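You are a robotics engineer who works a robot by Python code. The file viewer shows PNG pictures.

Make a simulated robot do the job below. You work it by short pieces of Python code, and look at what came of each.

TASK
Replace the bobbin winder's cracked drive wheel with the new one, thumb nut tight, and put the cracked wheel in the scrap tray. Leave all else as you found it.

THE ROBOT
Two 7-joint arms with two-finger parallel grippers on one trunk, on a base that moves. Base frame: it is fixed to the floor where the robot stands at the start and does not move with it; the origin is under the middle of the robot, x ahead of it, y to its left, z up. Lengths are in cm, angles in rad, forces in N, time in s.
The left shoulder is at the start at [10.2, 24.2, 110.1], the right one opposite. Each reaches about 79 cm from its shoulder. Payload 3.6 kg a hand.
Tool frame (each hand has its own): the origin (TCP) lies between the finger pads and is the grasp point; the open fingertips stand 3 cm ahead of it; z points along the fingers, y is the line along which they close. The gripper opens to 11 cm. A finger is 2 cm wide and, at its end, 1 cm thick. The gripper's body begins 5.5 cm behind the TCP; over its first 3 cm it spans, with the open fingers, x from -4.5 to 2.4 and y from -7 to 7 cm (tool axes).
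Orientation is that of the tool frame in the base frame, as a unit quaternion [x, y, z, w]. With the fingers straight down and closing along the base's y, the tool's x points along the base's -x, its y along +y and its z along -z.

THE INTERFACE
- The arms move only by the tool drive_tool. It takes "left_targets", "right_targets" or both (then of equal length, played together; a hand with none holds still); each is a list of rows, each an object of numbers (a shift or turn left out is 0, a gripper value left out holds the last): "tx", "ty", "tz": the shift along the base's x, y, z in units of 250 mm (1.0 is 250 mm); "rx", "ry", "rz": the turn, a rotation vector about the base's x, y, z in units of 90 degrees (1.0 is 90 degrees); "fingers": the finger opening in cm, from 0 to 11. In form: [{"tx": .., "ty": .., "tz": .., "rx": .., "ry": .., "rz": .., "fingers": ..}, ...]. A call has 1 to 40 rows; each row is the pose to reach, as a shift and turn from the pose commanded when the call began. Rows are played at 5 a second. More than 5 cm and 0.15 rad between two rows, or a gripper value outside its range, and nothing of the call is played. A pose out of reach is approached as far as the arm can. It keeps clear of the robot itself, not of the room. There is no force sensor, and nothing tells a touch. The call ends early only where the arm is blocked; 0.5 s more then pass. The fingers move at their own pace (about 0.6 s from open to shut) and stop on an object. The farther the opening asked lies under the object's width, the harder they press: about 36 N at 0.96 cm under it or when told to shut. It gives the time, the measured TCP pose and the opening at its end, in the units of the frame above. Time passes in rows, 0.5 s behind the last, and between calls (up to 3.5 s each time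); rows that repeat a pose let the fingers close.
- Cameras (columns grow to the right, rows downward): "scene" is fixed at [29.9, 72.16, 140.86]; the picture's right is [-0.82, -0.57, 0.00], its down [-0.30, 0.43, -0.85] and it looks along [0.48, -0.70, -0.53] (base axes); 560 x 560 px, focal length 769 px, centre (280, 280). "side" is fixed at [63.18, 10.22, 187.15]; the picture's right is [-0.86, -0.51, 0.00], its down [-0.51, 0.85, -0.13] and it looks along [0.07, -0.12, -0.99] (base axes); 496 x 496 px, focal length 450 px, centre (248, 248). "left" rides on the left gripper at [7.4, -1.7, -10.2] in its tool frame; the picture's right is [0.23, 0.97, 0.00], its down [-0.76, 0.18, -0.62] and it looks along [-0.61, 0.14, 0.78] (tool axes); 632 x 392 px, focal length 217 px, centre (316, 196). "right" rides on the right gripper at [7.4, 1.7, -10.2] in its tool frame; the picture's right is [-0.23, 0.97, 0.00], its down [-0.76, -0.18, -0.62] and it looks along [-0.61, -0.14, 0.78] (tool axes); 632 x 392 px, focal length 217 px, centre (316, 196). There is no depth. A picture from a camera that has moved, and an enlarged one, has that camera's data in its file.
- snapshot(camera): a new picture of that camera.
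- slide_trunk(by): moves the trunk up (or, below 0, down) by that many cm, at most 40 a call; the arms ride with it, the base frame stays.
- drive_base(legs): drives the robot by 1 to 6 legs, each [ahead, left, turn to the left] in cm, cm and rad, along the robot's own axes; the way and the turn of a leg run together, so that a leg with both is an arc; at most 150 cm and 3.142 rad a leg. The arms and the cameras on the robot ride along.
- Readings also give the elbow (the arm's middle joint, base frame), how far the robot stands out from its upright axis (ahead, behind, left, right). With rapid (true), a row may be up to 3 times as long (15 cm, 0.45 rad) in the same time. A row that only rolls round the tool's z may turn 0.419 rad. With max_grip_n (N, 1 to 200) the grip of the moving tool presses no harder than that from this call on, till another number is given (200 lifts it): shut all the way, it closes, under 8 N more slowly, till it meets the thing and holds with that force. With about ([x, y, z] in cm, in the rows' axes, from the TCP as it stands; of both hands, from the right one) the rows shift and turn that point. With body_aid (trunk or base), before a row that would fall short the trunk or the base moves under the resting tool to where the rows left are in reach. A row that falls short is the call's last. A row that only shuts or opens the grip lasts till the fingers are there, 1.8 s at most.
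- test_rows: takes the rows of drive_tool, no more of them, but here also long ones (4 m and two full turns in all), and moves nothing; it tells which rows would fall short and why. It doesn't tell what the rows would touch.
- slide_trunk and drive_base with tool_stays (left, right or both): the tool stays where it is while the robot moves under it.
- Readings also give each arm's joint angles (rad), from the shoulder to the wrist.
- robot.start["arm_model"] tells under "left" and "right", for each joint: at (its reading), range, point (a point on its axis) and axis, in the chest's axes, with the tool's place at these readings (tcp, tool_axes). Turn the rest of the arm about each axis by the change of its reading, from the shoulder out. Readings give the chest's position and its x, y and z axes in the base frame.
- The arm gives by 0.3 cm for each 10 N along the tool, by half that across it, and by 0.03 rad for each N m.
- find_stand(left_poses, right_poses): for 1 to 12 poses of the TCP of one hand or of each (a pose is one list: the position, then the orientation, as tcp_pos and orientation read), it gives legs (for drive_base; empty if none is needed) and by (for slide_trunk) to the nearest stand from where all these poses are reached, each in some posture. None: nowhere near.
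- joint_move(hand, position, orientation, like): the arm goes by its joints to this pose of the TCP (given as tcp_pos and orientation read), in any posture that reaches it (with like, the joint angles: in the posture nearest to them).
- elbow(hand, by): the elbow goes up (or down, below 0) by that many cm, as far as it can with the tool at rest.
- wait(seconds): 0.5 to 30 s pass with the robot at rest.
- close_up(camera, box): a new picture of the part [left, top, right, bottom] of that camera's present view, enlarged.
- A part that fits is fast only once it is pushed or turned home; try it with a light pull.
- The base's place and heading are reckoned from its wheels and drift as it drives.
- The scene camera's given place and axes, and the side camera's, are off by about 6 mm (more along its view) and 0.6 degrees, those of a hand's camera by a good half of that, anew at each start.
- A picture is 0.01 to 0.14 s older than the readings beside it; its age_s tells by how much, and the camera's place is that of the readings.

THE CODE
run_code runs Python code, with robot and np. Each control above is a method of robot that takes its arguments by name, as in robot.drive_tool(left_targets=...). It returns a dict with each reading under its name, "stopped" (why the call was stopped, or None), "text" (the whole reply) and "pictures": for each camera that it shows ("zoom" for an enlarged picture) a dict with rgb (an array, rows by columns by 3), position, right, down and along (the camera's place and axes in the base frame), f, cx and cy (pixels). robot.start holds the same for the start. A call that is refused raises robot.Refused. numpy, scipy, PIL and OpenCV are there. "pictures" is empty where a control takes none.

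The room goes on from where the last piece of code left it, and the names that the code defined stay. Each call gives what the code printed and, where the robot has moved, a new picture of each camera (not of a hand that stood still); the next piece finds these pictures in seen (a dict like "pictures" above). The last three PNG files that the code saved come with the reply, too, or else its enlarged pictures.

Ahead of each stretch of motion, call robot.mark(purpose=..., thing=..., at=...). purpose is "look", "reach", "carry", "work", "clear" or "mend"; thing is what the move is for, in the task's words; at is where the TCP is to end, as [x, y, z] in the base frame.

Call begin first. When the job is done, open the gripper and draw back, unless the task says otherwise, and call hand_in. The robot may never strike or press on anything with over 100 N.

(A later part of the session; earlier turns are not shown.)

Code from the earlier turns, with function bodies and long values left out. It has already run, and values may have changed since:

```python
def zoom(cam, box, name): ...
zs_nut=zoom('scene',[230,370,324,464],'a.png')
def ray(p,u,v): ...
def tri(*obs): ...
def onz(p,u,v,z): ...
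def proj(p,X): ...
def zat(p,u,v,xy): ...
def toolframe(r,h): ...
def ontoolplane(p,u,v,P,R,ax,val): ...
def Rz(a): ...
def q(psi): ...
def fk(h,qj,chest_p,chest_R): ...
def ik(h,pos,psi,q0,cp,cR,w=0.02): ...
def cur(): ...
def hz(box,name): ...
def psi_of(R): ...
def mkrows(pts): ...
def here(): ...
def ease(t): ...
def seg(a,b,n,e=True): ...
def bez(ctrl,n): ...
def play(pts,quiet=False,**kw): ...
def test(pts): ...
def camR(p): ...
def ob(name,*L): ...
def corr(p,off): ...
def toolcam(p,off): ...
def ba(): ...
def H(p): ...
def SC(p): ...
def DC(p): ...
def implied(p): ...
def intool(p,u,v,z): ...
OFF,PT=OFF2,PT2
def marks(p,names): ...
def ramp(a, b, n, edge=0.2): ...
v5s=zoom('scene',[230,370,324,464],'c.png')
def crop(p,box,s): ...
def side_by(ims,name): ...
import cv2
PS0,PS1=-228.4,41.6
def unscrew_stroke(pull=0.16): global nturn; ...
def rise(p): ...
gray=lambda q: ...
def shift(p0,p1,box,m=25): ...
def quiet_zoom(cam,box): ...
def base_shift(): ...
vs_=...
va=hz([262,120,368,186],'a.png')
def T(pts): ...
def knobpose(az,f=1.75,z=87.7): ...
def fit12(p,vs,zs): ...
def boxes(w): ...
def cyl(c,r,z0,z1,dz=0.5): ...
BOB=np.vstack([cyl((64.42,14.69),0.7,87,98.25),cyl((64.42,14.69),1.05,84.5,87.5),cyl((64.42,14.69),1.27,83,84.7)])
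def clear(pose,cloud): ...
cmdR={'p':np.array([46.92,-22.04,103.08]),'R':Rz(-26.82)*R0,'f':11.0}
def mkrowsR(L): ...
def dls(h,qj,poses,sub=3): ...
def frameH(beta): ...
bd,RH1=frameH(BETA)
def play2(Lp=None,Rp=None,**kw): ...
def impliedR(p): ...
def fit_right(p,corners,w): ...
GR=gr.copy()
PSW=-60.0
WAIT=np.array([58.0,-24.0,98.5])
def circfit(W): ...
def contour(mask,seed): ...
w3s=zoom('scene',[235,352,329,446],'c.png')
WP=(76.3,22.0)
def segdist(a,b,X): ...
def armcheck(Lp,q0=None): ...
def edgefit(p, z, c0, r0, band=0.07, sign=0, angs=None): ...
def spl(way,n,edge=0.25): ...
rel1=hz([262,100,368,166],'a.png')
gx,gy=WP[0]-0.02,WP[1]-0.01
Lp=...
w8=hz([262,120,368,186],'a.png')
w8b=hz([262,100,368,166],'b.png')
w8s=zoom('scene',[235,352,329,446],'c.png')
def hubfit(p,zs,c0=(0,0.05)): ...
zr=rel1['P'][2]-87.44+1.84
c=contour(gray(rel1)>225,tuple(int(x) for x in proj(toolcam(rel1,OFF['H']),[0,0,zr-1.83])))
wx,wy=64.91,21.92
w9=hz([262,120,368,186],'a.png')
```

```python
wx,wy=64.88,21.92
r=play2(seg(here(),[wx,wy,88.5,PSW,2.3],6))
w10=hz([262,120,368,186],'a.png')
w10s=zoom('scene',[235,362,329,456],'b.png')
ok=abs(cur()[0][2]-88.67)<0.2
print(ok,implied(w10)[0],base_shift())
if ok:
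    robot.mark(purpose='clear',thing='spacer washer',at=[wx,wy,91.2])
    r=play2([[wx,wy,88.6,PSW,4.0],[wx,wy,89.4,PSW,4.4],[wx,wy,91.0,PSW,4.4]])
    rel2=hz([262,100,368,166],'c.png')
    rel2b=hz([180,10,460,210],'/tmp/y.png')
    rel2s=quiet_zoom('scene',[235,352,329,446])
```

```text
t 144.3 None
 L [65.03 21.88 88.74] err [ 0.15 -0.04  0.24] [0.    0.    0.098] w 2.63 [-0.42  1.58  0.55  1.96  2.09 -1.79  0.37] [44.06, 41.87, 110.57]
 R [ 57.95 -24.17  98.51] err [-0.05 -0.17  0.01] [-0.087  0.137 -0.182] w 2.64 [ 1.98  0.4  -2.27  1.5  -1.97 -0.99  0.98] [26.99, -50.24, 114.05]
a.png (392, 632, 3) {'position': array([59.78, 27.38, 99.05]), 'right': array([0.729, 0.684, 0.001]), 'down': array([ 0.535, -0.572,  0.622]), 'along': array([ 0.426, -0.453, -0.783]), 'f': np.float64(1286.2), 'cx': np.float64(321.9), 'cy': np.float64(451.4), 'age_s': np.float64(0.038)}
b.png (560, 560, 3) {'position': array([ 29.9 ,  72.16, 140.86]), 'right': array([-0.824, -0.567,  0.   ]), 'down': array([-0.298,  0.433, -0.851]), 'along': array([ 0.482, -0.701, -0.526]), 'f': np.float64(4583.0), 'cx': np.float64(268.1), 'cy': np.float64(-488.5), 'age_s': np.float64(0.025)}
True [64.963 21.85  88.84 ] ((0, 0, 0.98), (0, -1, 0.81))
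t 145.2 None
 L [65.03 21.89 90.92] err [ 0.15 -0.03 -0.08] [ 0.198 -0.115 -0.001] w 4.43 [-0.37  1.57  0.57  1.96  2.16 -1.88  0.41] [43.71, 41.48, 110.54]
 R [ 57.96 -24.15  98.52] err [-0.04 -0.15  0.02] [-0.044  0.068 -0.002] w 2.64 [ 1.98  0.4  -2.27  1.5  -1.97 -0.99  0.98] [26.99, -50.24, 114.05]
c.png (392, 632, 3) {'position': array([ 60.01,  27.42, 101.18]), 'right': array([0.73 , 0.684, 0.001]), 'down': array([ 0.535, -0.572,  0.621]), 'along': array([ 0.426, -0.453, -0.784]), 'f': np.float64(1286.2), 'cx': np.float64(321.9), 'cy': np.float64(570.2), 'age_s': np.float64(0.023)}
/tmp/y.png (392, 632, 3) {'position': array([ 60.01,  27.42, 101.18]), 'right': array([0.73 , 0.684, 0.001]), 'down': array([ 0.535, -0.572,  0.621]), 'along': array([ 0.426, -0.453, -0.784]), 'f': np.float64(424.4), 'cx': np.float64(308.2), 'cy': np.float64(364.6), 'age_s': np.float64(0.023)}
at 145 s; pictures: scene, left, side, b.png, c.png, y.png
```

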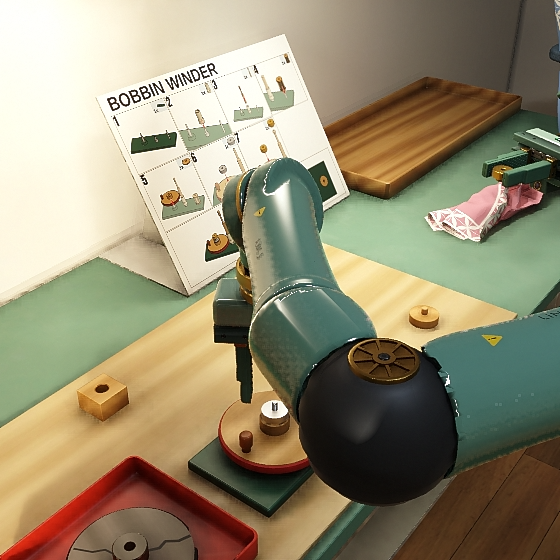

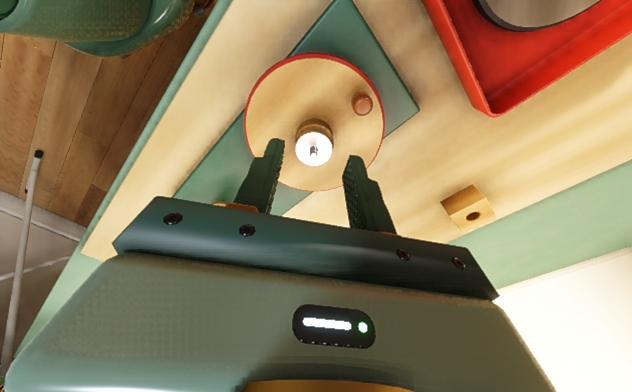

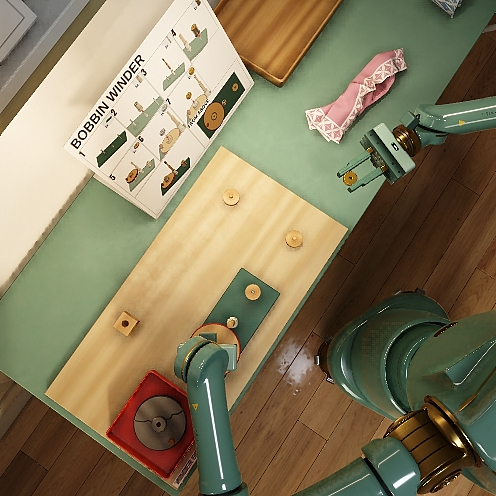

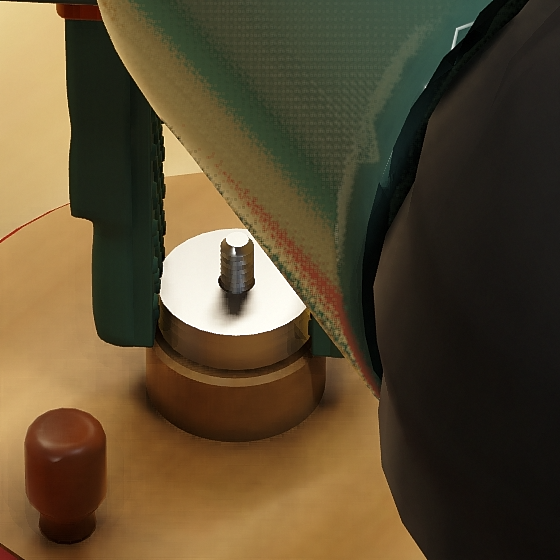

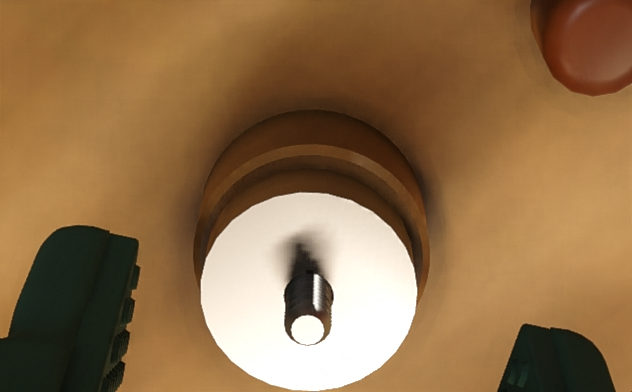

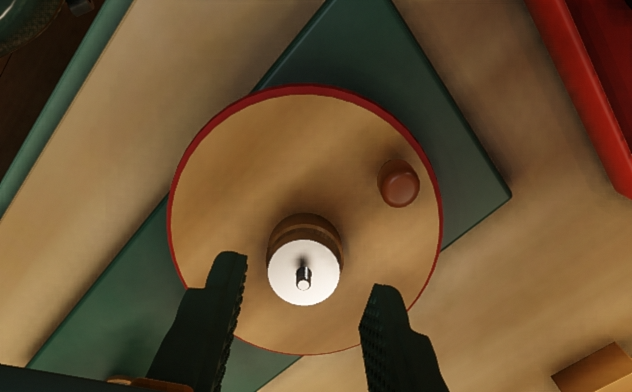

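```python
n=24
RH2=cmdR['R']
Lp=bez([here(),[64.88,22.3,100,PSW,4.4],[59,22,106,-50,4.4],[58,10,107,-35,4.4],[62,-2,107,-25,4.4],[62,-2,103.6,-25,4.4]],n)
print([round(float(clear(p,BOB)),1) for p in Lp])
rp=bez([cmdR['p'],cmdR['p']+[0,5,0],GR-6*bd,GR],n-4)
Rp=[(p,RH2,2.2) for p in rp+[rp[-1]]*4]
print(robot.test_rows(left_targets=mkrows(Lp+[np.array([62,-2,100.8,-25,4.4])]),right_targets=mkrowsR(Rp+[Rp[-1]]))['text'])
robot.mark(purpose='reach',thing='thumb nut',at=[62.0,-2.0,100.8])
r=play2(Lp,Rp)
h5=hz([262,110,368,176],'a.png')
h5r=zoom('right',[250,125,380,205],'b.png')
h5s=zoom('scene',[374,170,474,270],'c.png')
```

```text
[1.8, 2.6, 3.5, 4.4, 4.4, 4.3, 4.2, 3.9, 3.8, 3.6, 3.5, 3.8, 4.3, 5.3, 6.4, 7.7, 9.0, 10.2, 11.2, 12.0, 12.6, 12.9, 13.0, 13.0]
every row is in reach
t 150.5 None
 L [ 61.93  -2.01 103.56] err [-0.07 -0.01 -0.04] [-0.05  -0.224 -0.182] w 4.43 [-0.54  2.37  0.9   1.86  2.58 -1.66  1.38] [52.37, 24.79, 126.46]
 R [61.47 -3.46 98.63] err [-0.018 -0.077  0.13 ] [-0.044  0.068 -0.362] w 2.64 [ 1.85 -0.01 -2.03  1.4  -1.79 -0.58  0.6 ] [34.55, -39.14, 110.75]
a.png (392, 632, 3) {'position': array([ 54.71,  -0.19, 113.75]), 'right': array([ 0.209,  0.978, -0.   ]), 'down': array([ 0.764, -0.164,  0.624]), 'along': array([ 0.61 , -0.13 , -0.782]), 'f': np.float64(1286.2), 'cx': np.float64(321.9), 'cy': np.float64(510.8), 'age_s': np.float64(0.046)}
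b.png (392, 632, 3) {'position': array([ 58.73, -13.51, 106.11]), 'right': array([ 0.882, -0.413, -0.229]), 'down': array([-0.427, -0.49 , -0.76 ]), 'along': array([ 0.202,  0.768, -0.608]), 'f': np.float64(1052.8), 'cx': np.float64(320.9), 'cy': np.float64(346.7), 'age_s': np.float64(0.04)}
c.png (560, 560, 3) {'position': array([ 29.9 ,  72.16, 140.86]), 'right': array([-0.824, -0.567,  0.   ]), 'down': array([-0.298,  0.433, -0.851]), 'along': array([ 0.482, -0.701, -0.526]), 'f': np.float64(4308.0), 'cx': np.float64(-526.4), 'cy': np.float64(616.0), 'age_s': np.float64(0.033)}
at 150 s; pictures: scene, right, left, side, a.png, b.png, c.png
```

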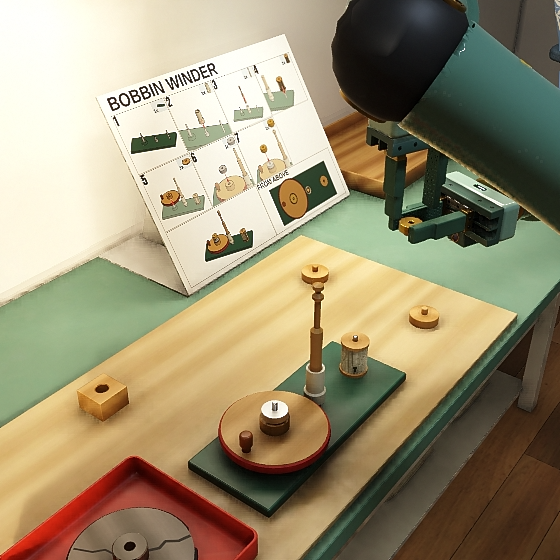

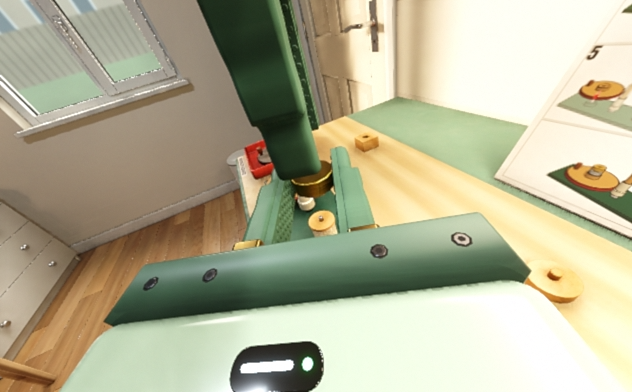

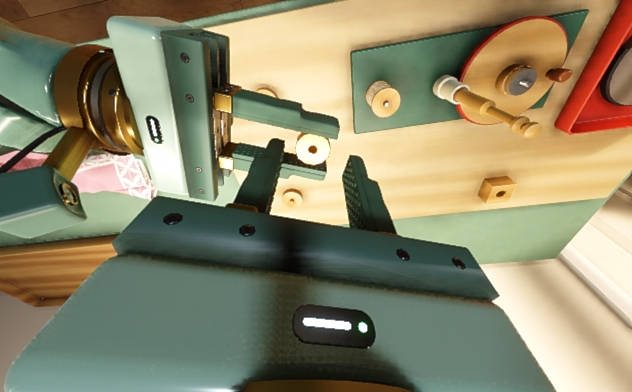

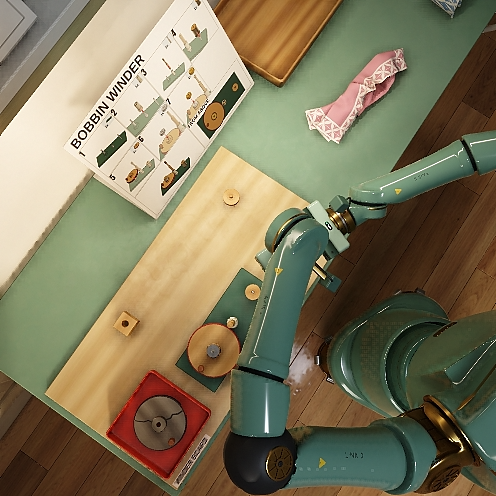

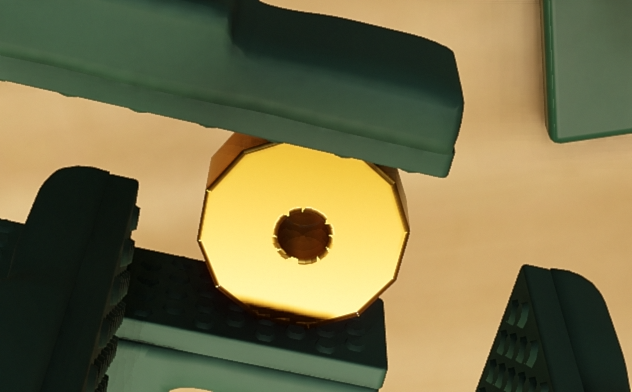

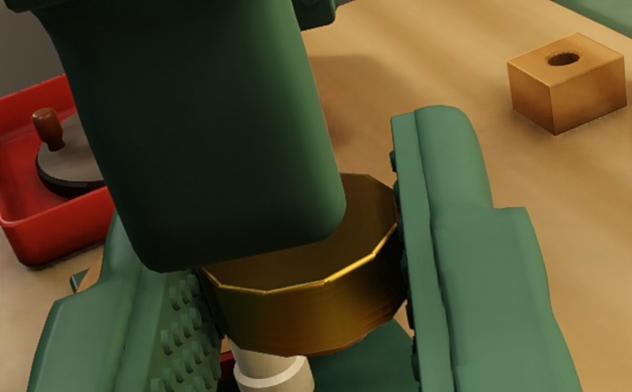

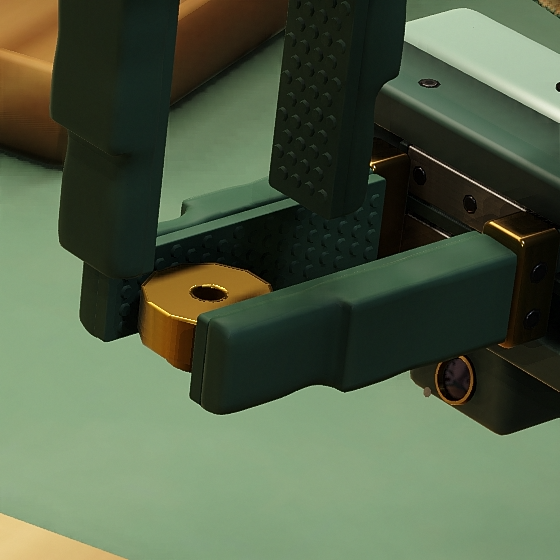

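```python
vs=[(205,190),(198,240),(216,288),(358,316),(396,280),(410,232),(395,183),(243,152)]
for z in (4.35,4.5,4.65):
    W=np.array([intool(h5,u,v,z) for u,v in vs]);cc,rad,sd=circfit(W);an=np.arctan2(W[:,1]-cc[1],W[:,0]-cc[0])
    print(z,cc,round(rad,3),round(sd,3),round(np.degrees(np.angle(np.exp(12j*an).mean())/12),1),intool(h5,303,235.5,z))
print(tri((H(h5),303,235.5),(SC(h5s),209,293)),tri((H(h5),138,180),(SC(h5s),331,219)),implied(h5)[0])
print(fit_right(h5,[(1,-1,(446,177)),(1,1,(380,388))],2.64))
```

```text
4.35 [ 0.072 -0.206] 1.353 0.01 14.2 [ 0.091 -0.212  4.35 ]
4.5 [-0.    -0.192] 1.366 0.01 14.2 [ 0.019 -0.198  4.5  ]
4.65 [-0.073 -0.179] 1.38 0.01 14.2 [-0.053 -0.185  4.65 ]
(array([62.097, -2.006, 98.811]), [0.063, 0.063]) (array([ 60.247,  -3.493, 100.446]), [0.086, 0.086]) [ 62.144  -1.798 103.559]
kin [-0.181 -1.512  4.929] seen [ 0.688 -2.067  3.36 ] [ 0.219  0.069 -0.245 -0.077]
[ 0.688 -2.067  3.36 ]
at 150 s; pictures: none, as the robot has not moved
```

```python
qx,qy,qp=61.94,-2.18,-24.3
pts=bez([here(),[qx,qy,102.8,qp,4.0],[qx,qy,100.9,qp,3.8]],6)
pts+=[[qx,qy,100.9,qp,3.8],[qx,qy,100.9,qp,2.1],[qx,qy,100.9,qp,2.1]]
r=play2(pts)
h6=hz([262,120,368,186],'a.png')
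h6r=zoom('right',[250,125,380,205],'b.png')
h6s=zoom('scene',[374,170,474,270],'c.png')
```

```text
t 152.8 None
 L [ 62.02  -2.22 100.92] err [ 0.08 -0.04  0.02] [ 0.     0.    -0.074] w 2.65 [-0.58  2.38  0.88  1.89  2.52 -1.58  1.38] [53.15, 24.53, 125.62]
 R [61.44 -3.48 98.59] err [-0.048 -0.097  0.09 ] [-0.044  0.068 -0.225] w 2.64 [ 1.85 -0.01 -2.03  1.4  -1.8  -0.58  0.61] [34.65, -39.4, 110.66]
a.png (392, 632, 3) {'position': array([ 54.63,  -0.66, 111.22]), 'right': array([0.196, 0.98 , 0.003]), 'down': array([ 0.767, -0.156,  0.623]), 'along': array([ 0.611, -0.12 , -0.782]), 'f': np.float64(1286.2), 'cx': np.float64(321.9), 'cy': np.float64(451.4), 'age_s': np.float64(0.033)}
b.png (392, 632, 3) {'position': array([ 58.69, -13.53, 106.03]), 'right': array([ 0.881, -0.414, -0.229]), 'down': array([-0.427, -0.488, -0.761]), 'along': array([ 0.204,  0.768, -0.607]), 'f': np.float64(1052.8), 'cx': np.float64(320.9), 'cy': np.float64(346.7), 'age_s': np.float64(0.026)}
c.png (560, 560, 3) {'position': array([ 29.9 ,  72.16, 140.86]), 'right': array([-0.824, -0.567,  0.   ]), 'down': array([-0.298,  0.433, -0.851]), 'along': array([ 0.482, -0.701, -0.526]), 'f': np.float64(4308.0), 'cx': np.float64(-526.4), 'cy': np.float64(616.0), 'age_s': np.float64(0.053)}
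at 153 s; pictures: scene, right, left, side, a.png, b.png, c.png
```

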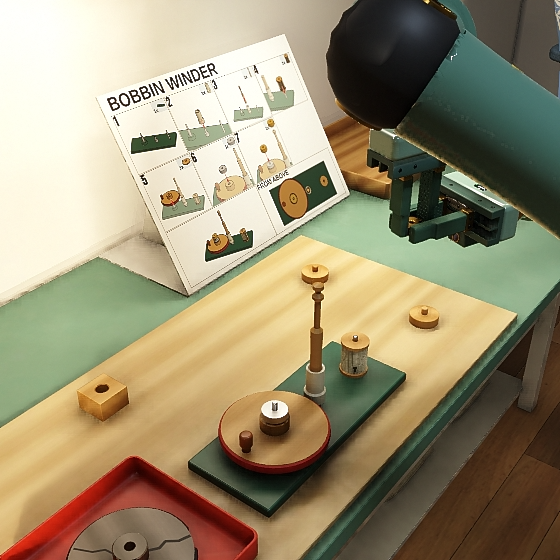

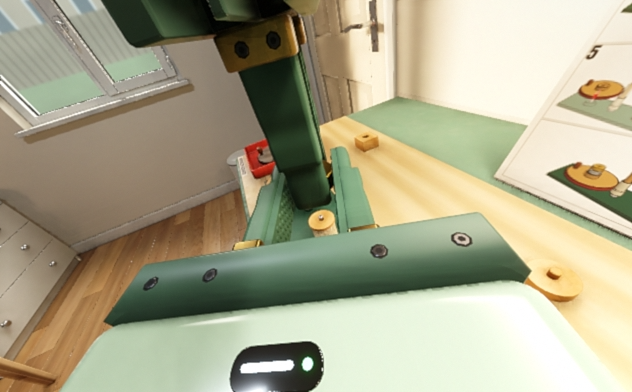

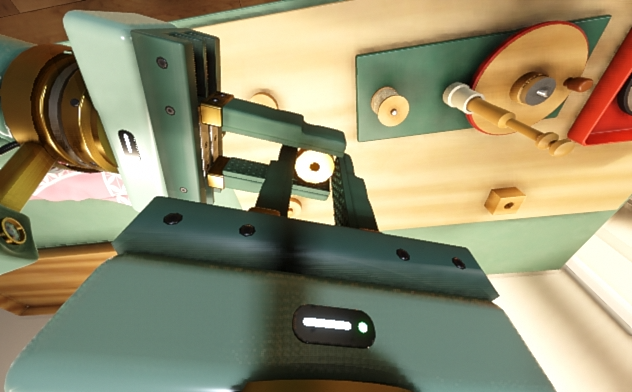

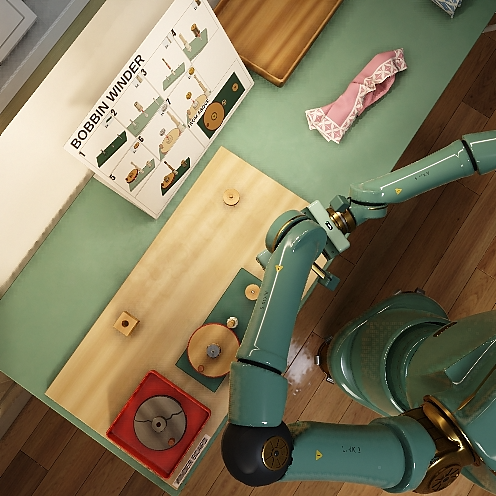

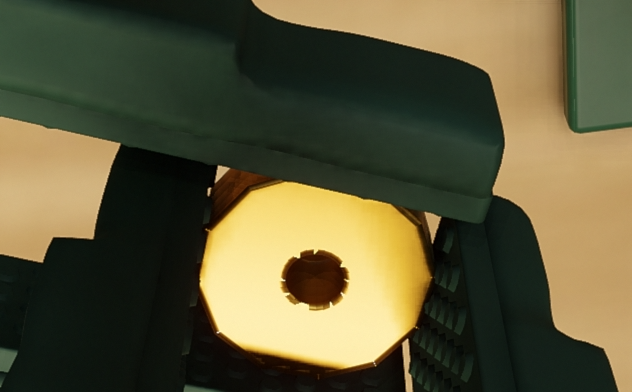

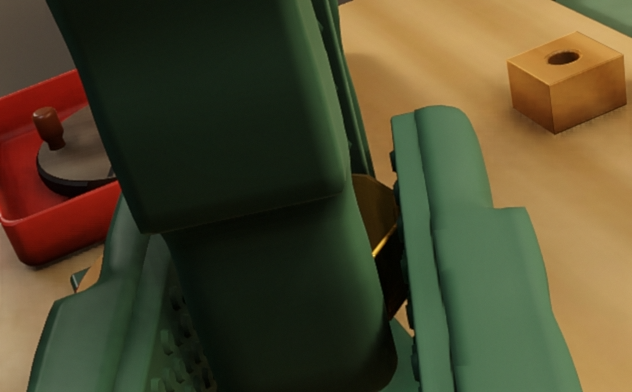

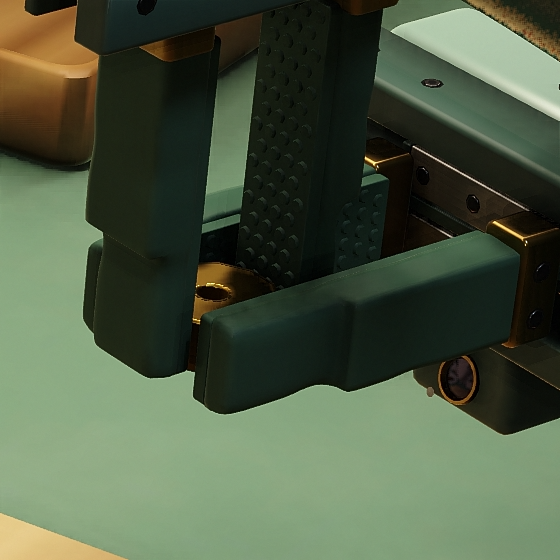

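```python
robot.mark(purpose='clear',thing='thumb nut',at=[float(x) for x in GR-6*bd])
Rp=[(GR,RH2,4.6)]+[(p,RH2,4.6) for p in seg(GR,GR-6*bd,4)]
r=play2(None,Rp)
h7=hz([262,120,368,186],'a.png')
h7r=zoom('right',[270,110,370,172],'b.png')
h7s=zoom('scene',[374,170,474,270],'c.png')
```

```text
t 154.5 None
 L [ 61.99  -2.27 100.9 ] err [ 0.05 -0.09  0.  ] [-0.088  0.136 -0.074] w 2.65 [-0.58  2.38  0.88  1.89  2.52 -1.58  1.38] [53.15, 24.53, 125.62]
 R [58.95 -8.81 98.64] err [-0.002  0.011  0.14 ] [-0.019  0.18  -0.25 ] w 4.58 [ 1.88  0.16 -2.06  1.56 -1.82 -0.61  0.6 ] [32.2, -44.14, 111.72]
a.png (392, 632, 3) {'position': array([ 54.61,  -0.7 , 111.21]), 'right': array([0.196, 0.981, 0.001]), 'down': array([ 0.768, -0.154,  0.622]), 'along': array([ 0.61 , -0.121, -0.783]), 'f': np.float64(1286.2), 'cx': np.float64(321.9), 'cy': np.float64(451.4), 'age_s': np.float64(0.035)}
b.png (392, 632, 3) {'position': array([ 56.06, -18.81, 106.09]), 'right': array([ 0.88 , -0.414, -0.231]), 'down': array([-0.429, -0.489, -0.76 ]), 'along': array([ 0.202,  0.768, -0.608]), 'f': np.float64(1368.6), 'cx': np.float64(290.7), 'cy': np.float64(543.6), 'age_s': np.float64(0.028)}
c.png (560, 560, 3) {'position': array([ 29.9 ,  72.16, 140.86]), 'right': array([-0.824, -0.567,  0.   ]), 'down': array([-0.298,  0.433, -0.851]), 'along': array([ 0.482, -0.701, -0.526]), 'f': np.float64(4308.0), 'cx': np.float64(-526.4), 'cy': np.float64(616.0), 'age_s': np.float64(0.022)}
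at 155 s; pictures: scene, right, side, a.png, b.png, c.png
```

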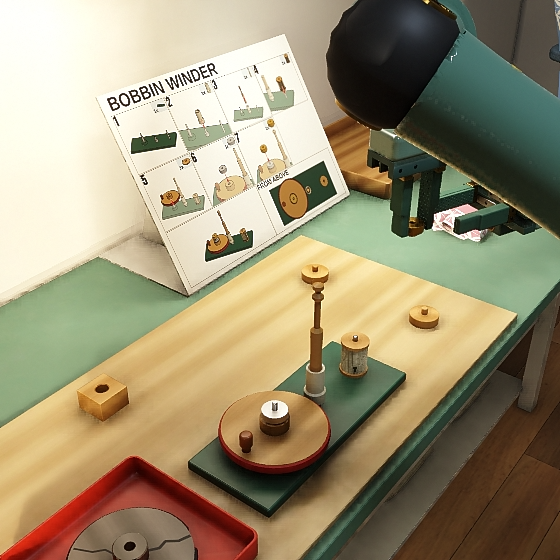

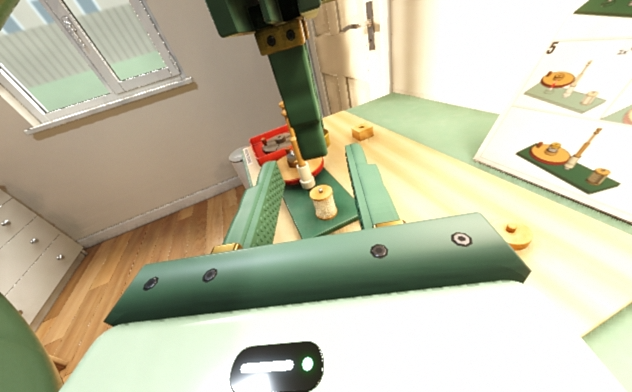

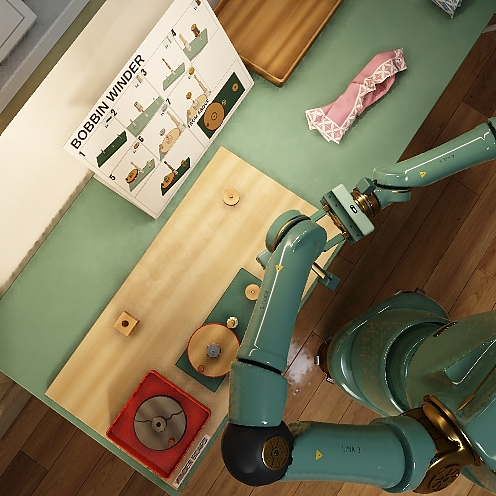

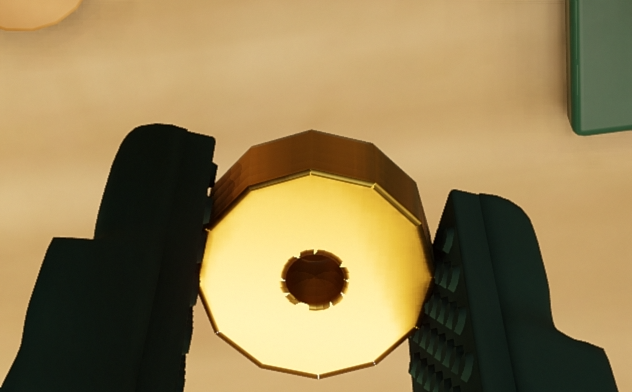

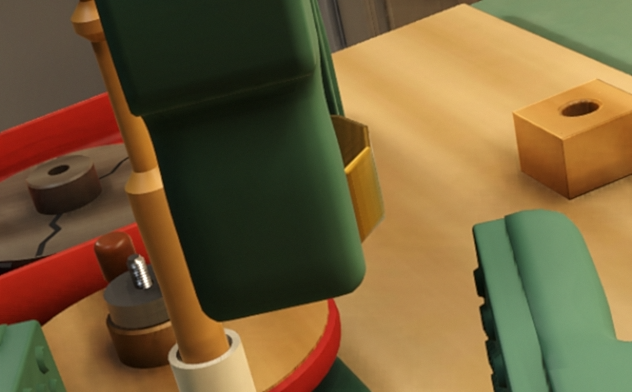

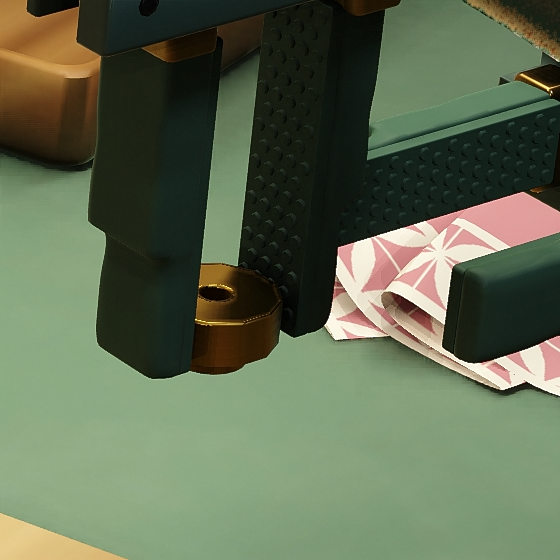

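```python
n=26
ax,ay=64.81,21.94
Lp=bez([here(),[72,1,102,-10,2.1],[76,20,103,25,2.1],[ax+0.5,ay+0.3,102,41.6,2.1],[ax,ay,97,41.6,2.1],[ax,ay,91.4,41.6,2.1]],n)
print([round(float(clear(p,BOB)),1) for p in Lp]);out=armcheck(Lp)
rp=bez([cmdR['p'],cmdR['p']-4*bd,WAIT+[0,4,0],WAIT],14)
Rp=[(p,RH2,4.6) for p in rp+[rp[-1]]*(n-14)]
robot.mark(purpose='carry',thing='thumb nut',at=[ax,ay,90.25])
r=play2(Lp,Rp)
c1=hz([262,120,368,186],'a.png')
c1b=hz([262,100,368,166],'/tmp/x.png')
c1s=zoom('scene',[230,370,324,464],'b.png')
c1r=zoom('right',[258,120,308,158],'c.png')
print(shift(h7,c1,(270,235,360,320)))
```

```text
[12.7, 12.2, 11.4, 10.4, 9.2, 8.1, 6.8, 5.6, 4.6, 4.0, 3.9, 4.0, 4.2, 4.1, 4.1, 4.1, 4.0, 4.0, 4.0, 4.0, 3.2, 2.5, 2.1, 2.0, 2.0, 1.7]
arm clearance 6.8 max err 0.0 end [-0.002  1.564  0.224  1.966  2.178 -1.909  2.202] [ 43.838  41.904 110.467]
t 160.0 None
 L [64.89 21.84 91.36] err [ 0.08 -0.1  -0.04] [ 0.066  0.148 -0.126] w 2.65 [ 0.04  1.54  0.22  1.97  2.19 -1.96  2.23] [43.77, 41.49, 109.64]
 R [ 57.92 -24.09  98.63] err [-0.08 -0.09  0.13] [-0.062  0.249 -0.07 ] w 4.58 [ 1.98  0.41 -2.26  1.51 -1.99 -0.97  0.99] [26.77, -50.42, 114.09]
a.png (392, 632, 3) {'position': array([ 60.43,  15.6 , 101.68]), 'right': array([-0.817,  0.577, -0.   ]), 'down': array([0.451, 0.639, 0.624]), 'along': array([ 0.36 ,  0.509, -0.782]), 'f': np.float64(1286.2), 'cx': np.float64(321.9), 'cy': np.float64(451.4), 'age_s': np.float64(0.042)}
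/tmp/x.png (392, 632, 3) {'position': array([ 60.43,  15.6 , 101.68]), 'right': array([-0.817,  0.577, -0.   ]), 'down': array([0.451, 0.639, 0.624]), 'along': array([ 0.36 ,  0.509, -0.782]), 'f': np.float64(1286.2), 'cx': np.float64(321.9), 'cy': np.float64(570.2), 'age_s': np.float64(0.042)}
b.png (560, 560, 3) {'position': array([ 29.9 ,  72.16, 140.86]), 'right': array([-0.824, -0.567,  0.   ]), 'down': array([-0.298,  0.433, -0.851]), 'along': array([ 0.482, -0.701, -0.526]), 'f': np.float64(4583.0), 'cx': np.float64(297.9), 'cy': np.float64(-536.2), 'age_s': np.float64(0.029)}
c.png (392, 632, 3) {'position': array([ 55.03, -33.88, 106.14]), 'right': array([ 0.88 , -0.415, -0.23 ]), 'down': array([-0.429, -0.488, -0.76 ]), 'along': array([ 0.203,  0.768, -0.608]), 'f': np.float64(2233.9), 'cx': np.float64(656.4), 'cy': np.float64(784.0), 'age_s': np.float64(0.036)}
(-2, -2, 0.79)
at 160 s; pictures: scene, right, left, side, x.png, b.png, c.png
```

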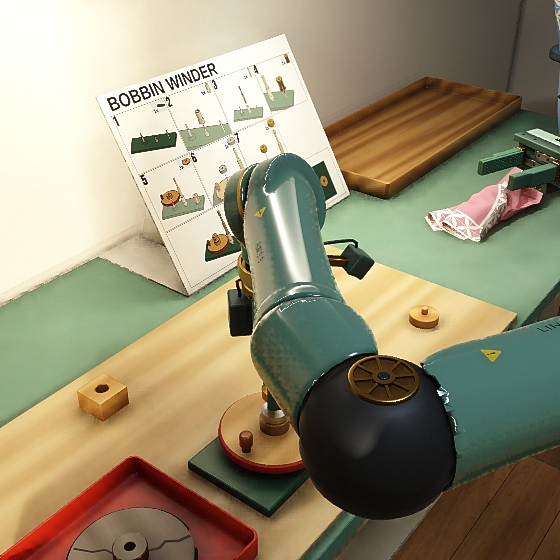

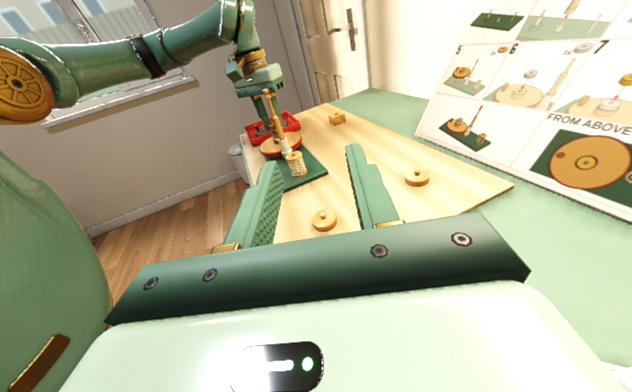

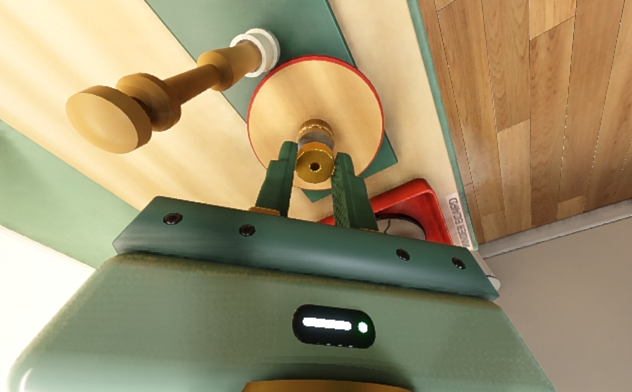

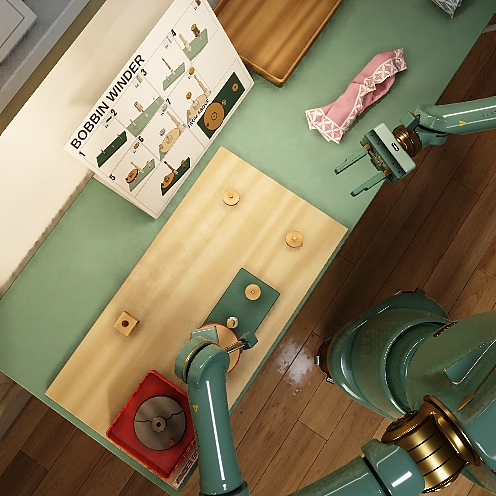

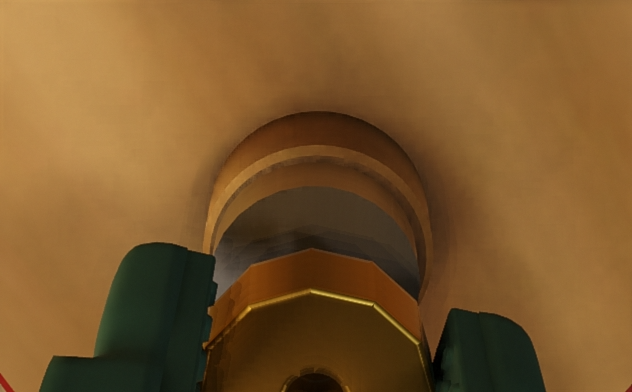

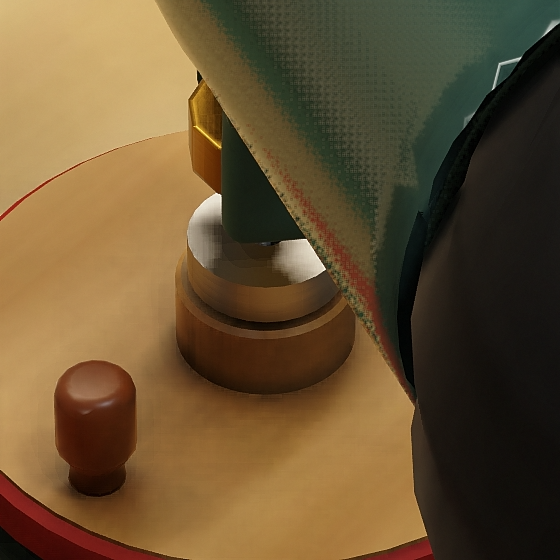

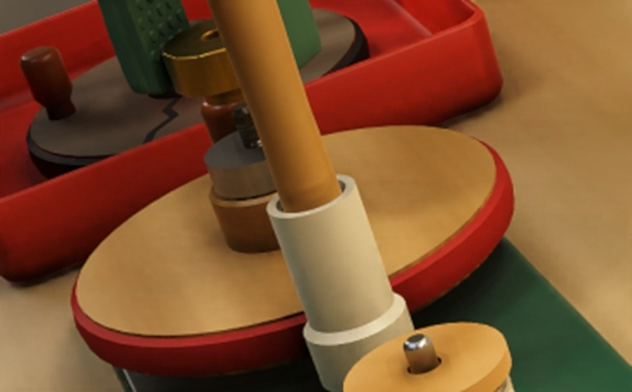

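```python
for z in (4.9,5.05,5.2):
    print('washer',z,edgefit(c1b,z,(0,0),1.39,0.12,angs=np.radians(np.arange(-70,71,4))),'hub',edgefit(c1b,z+0.8+1.36,(0,0),1.6,0.12,angs=np.radians(np.arange(-55,56,3))))
vs=[(310,172),(375,184),(420,224),(434,277),(417,328),(376,365),(318,378),(260,366),(215,333),(198,281),(207,230),(246,188)]
fit12(h7,vs,[1.9,2.0,2.1,2.2])
side_by([crop(p,(170,50,250,330),3) for p in (zs_nut,v5s,vs_,c1s)],'a.png')
side_by([va['rgb'],c1['rgb']],'b.png')
```

```text
washer 4.9 (array([-0.127,  0.015]), np.float64(1.4681), np.float64(0.0137)) hub (array([-0.026, -0.002]), np.float64(1.5795), np.float64(0.0033))
washer 5.05 (array([-0.178,  0.017]), np.float64(1.4603), np.float64(0.0105)) hub (array([-0.088,  0.01 ]), np.float64(1.5928), np.float64(0.003))
washer 5.2 (array([0.626, 0.085]), np.float64(1.0723), np.float64(0.0382)) hub (array([-0.148,  0.025]), np.float64(1.6036), np.float64(0.0033))
1.9 [ 0.054 -0.022  1.9  ] 1.342 vertex phase -14.9
2.0 [-0.003 -0.01   2.   ] 1.353 vertex phase -14.9
2.1 [-0.061  0.002  2.1  ] 1.363 vertex phase -14.9
2.2 [-0.119  0.014  2.2  ] 1.374 vertex phase -14.9
at 160 s; pictures: a.png, b.png
```

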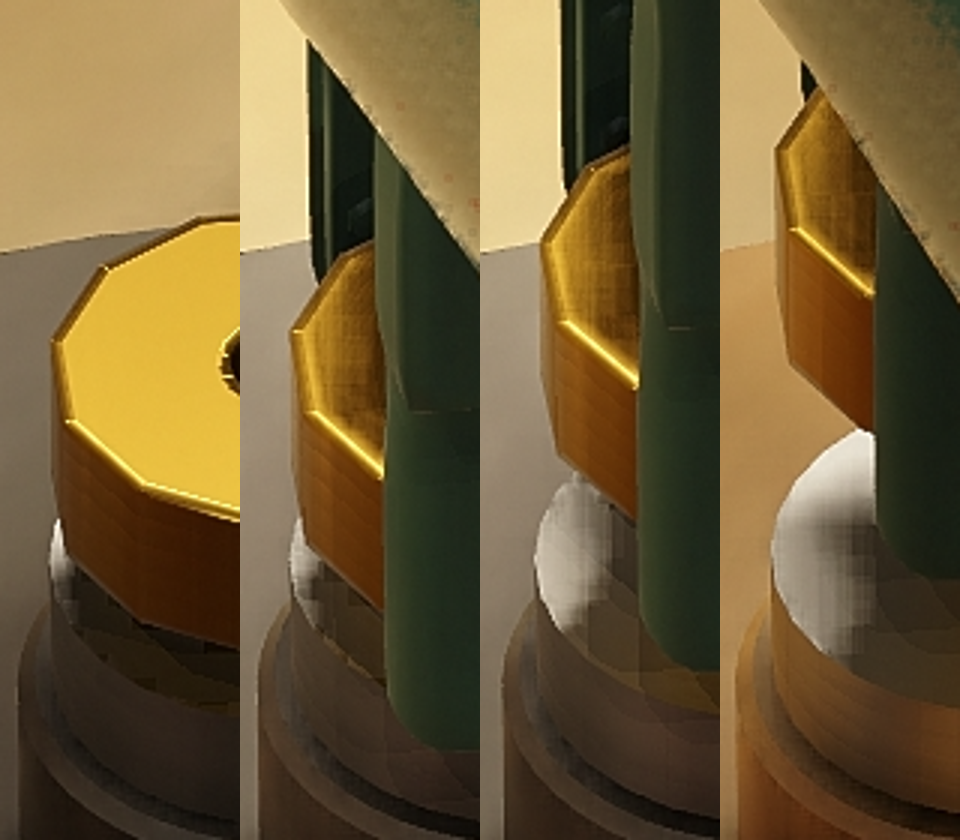

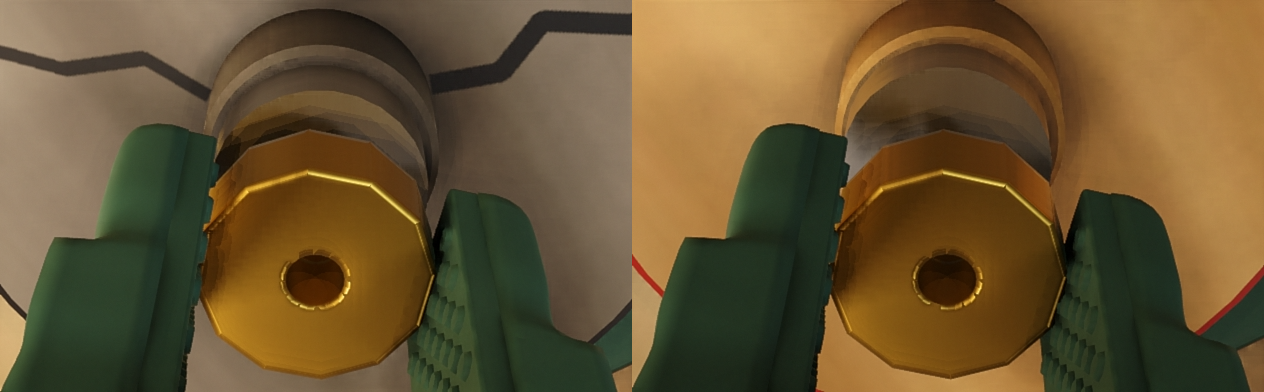

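```python
ax,ay=64.82,21.95
r=play2(seg(here(),[ax,ay,90.15,41.6,2.1],7,e=False))
c2=hz([262,120,368,186],'a.png')
c2s=zoom('scene',[230,370,324,464],'b.png')
print(rise(c2s),shift(c1,c2,(270,235,360,320)),implied(c2)[0],base_shift())
```

```text
t 161.9 None
 L [64.82 21.78 90.43] err [ 0.   -0.17  0.28] [-0.066 -0.148 -0.019] w 2.65 [ 0.04  1.54  0.18  1.97  2.15 -1.91  2.2 ] [43.77, 41.49, 109.64]
 R [ 57.81 -24.04  98.57] err [-0.19 -0.04  0.07] [ 0.025  0.112 -0.07 ] w 4.58 [ 1.98  0.41 -2.26  1.51 -1.99 -0.97  0.99] [26.77, -50.42, 114.09]
a.png (392, 632, 3) {'position': array([ 60.51,  15.77, 100.73]), 'right': array([-0.816,  0.577, -0.001]), 'down': array([0.45 , 0.638, 0.624]), 'along': array([ 0.361,  0.509, -0.781]), 'f': np.float64(1286.2), 'cx': np.float64(321.9), 'cy': np.float64(451.4), 'age_s': np.float64(0.028)}
b.png (560, 560, 3) {'position': array([ 29.9 ,  72.16, 140.86]), 'right': array([-0.824, -0.567,  0.   ]), 'down': array([-0.298,  0.433, -0.851]), 'along': array([ 0.482, -0.701, -0.526]), 'f': np.float64(4583.0), 'cx': np.float64(297.9), 'cy': np.float64(-536.2), 'age_s': np.float64(0.048)}
(0.423, 0, 0.92) (0, -1, 0.99) [64.929 21.967 90.544] ((0, 0, 0.99), (0, 0, 0.92))
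at 162 s; pictures: scene, right, left, side, a.png, b.png
```

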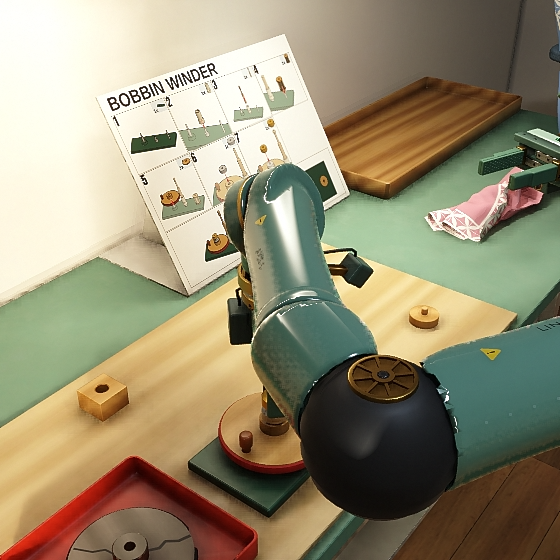

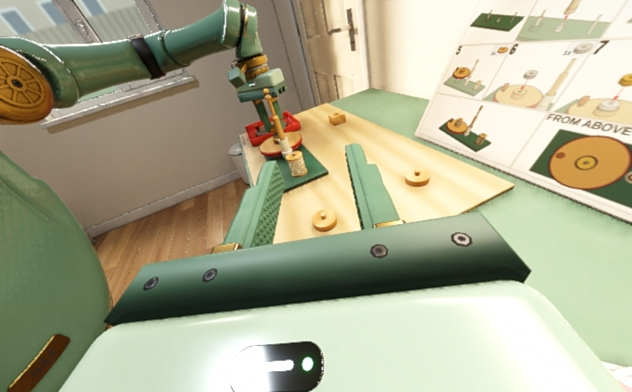

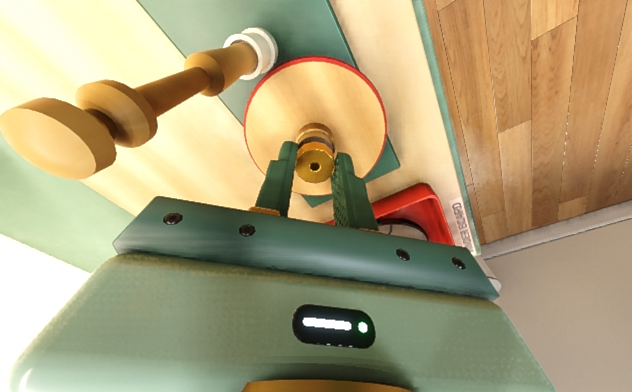

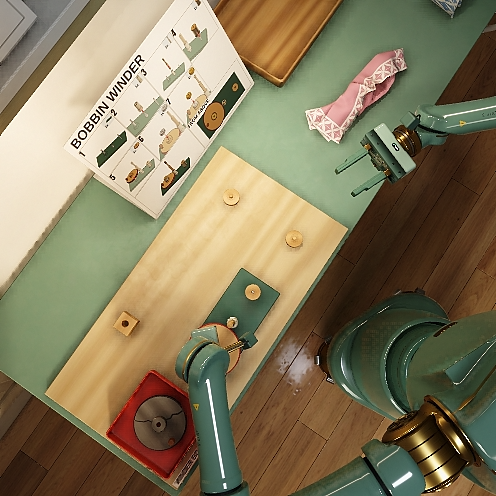

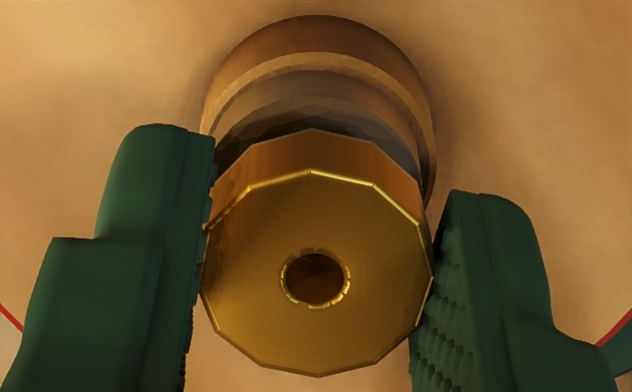

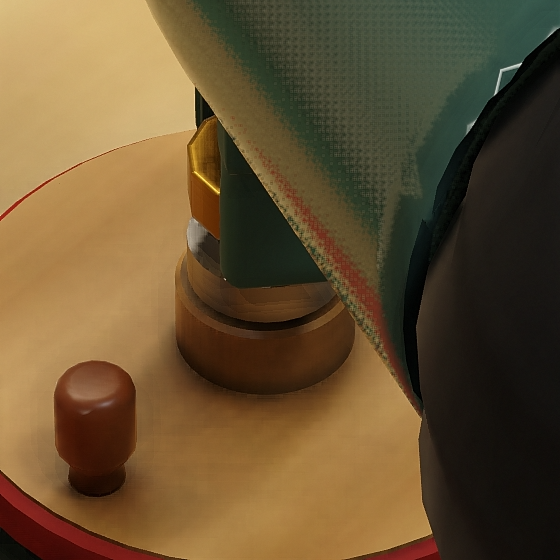

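```python
robot.mark(purpose='work',thing='thumb nut',at=[ax,ay,90.1])
pts=ramp(here(),[ax,ay,90.1,PS0,2.1],18)
r=play(pts)
s1=hz([262,120,368,186],'a.png')
s1s=zoom('scene',[230,370,324,464],'b.png')
def rise2(p,ref=zs_nut,box=(215,205,265,245)):
    l,t,r_,b_=box;T=gray(ref)[t:b_,l:r_];I=gray(p)[t-30:b_+6,l-8:r_+8]
    f=lambda X:cv2.Sobel(cv2.GaussianBlur(X,(0,0),1),cv2.CV_32F,0,1)
    m=cv2.matchTemplate(f(I),f(T),cv2.TM_CCOEFF_NORMED);_,mx,_,loc=cv2.minMaxLoc(m);y=loc[1]
    if 0<y<m.shape[0]-1:
        a_,b2,c_=m[y-1:y+2,loc[0]];y=y+0.5*(a_-c_)/(a_-2*b2+c_)
    return round(float((30-y)*0.0232),3),loc[0]-8,round(mx,2)
print(rise2(s1s),base_shift())
side_by([crop(p,(170,110,370,330),3) for p in (zs_nut,s1s)],'c.png')
```

```text
t 165.8 stop None cmd [  64.82   21.95   90.1  -228.4     2.1 ] P [64.84 21.96 90.34] err [0.02 0.01 0.24] rot err [-0.245 -0.267 -0.118] w 2.65 j [ 0.29  1.24  0.15  1.97  2.25 -2.41 -2.26] elb [43.75, 40.06, 101.0]
a.png (392, 632, 3) {'position': array([ 71.  ,  17.53, 100.63]), 'right': array([-0.579, -0.815, -0.002]), 'down': array([-0.642,  0.454,  0.618]), 'along': array([-0.502,  0.36 , -0.786]), 'f': np.float64(1286.2), 'cx': np.float64(321.9), 'cy': np.float64(451.4), 'age_s': np.float64(0.033)}
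b.png (560, 560, 3) {'position': array([ 29.9 ,  72.16, 140.86]), 'right': array([-0.824, -0.567,  0.   ]), 'down': array([-0.298,  0.433, -0.851]), 'along': array([ 0.482, -0.701, -0.526]), 'f': np.float64(4583.0), 'cx': np.float64(297.9), 'cy': np.float64(-536.2), 'age_s': np.float64(0.053)}
(-0.064, 1, 0.21) ((0, 0, 0.99), (0, 0, 0.95))
at 166 s; pictures: scene, left, side, a.png, b.png, c.png
```

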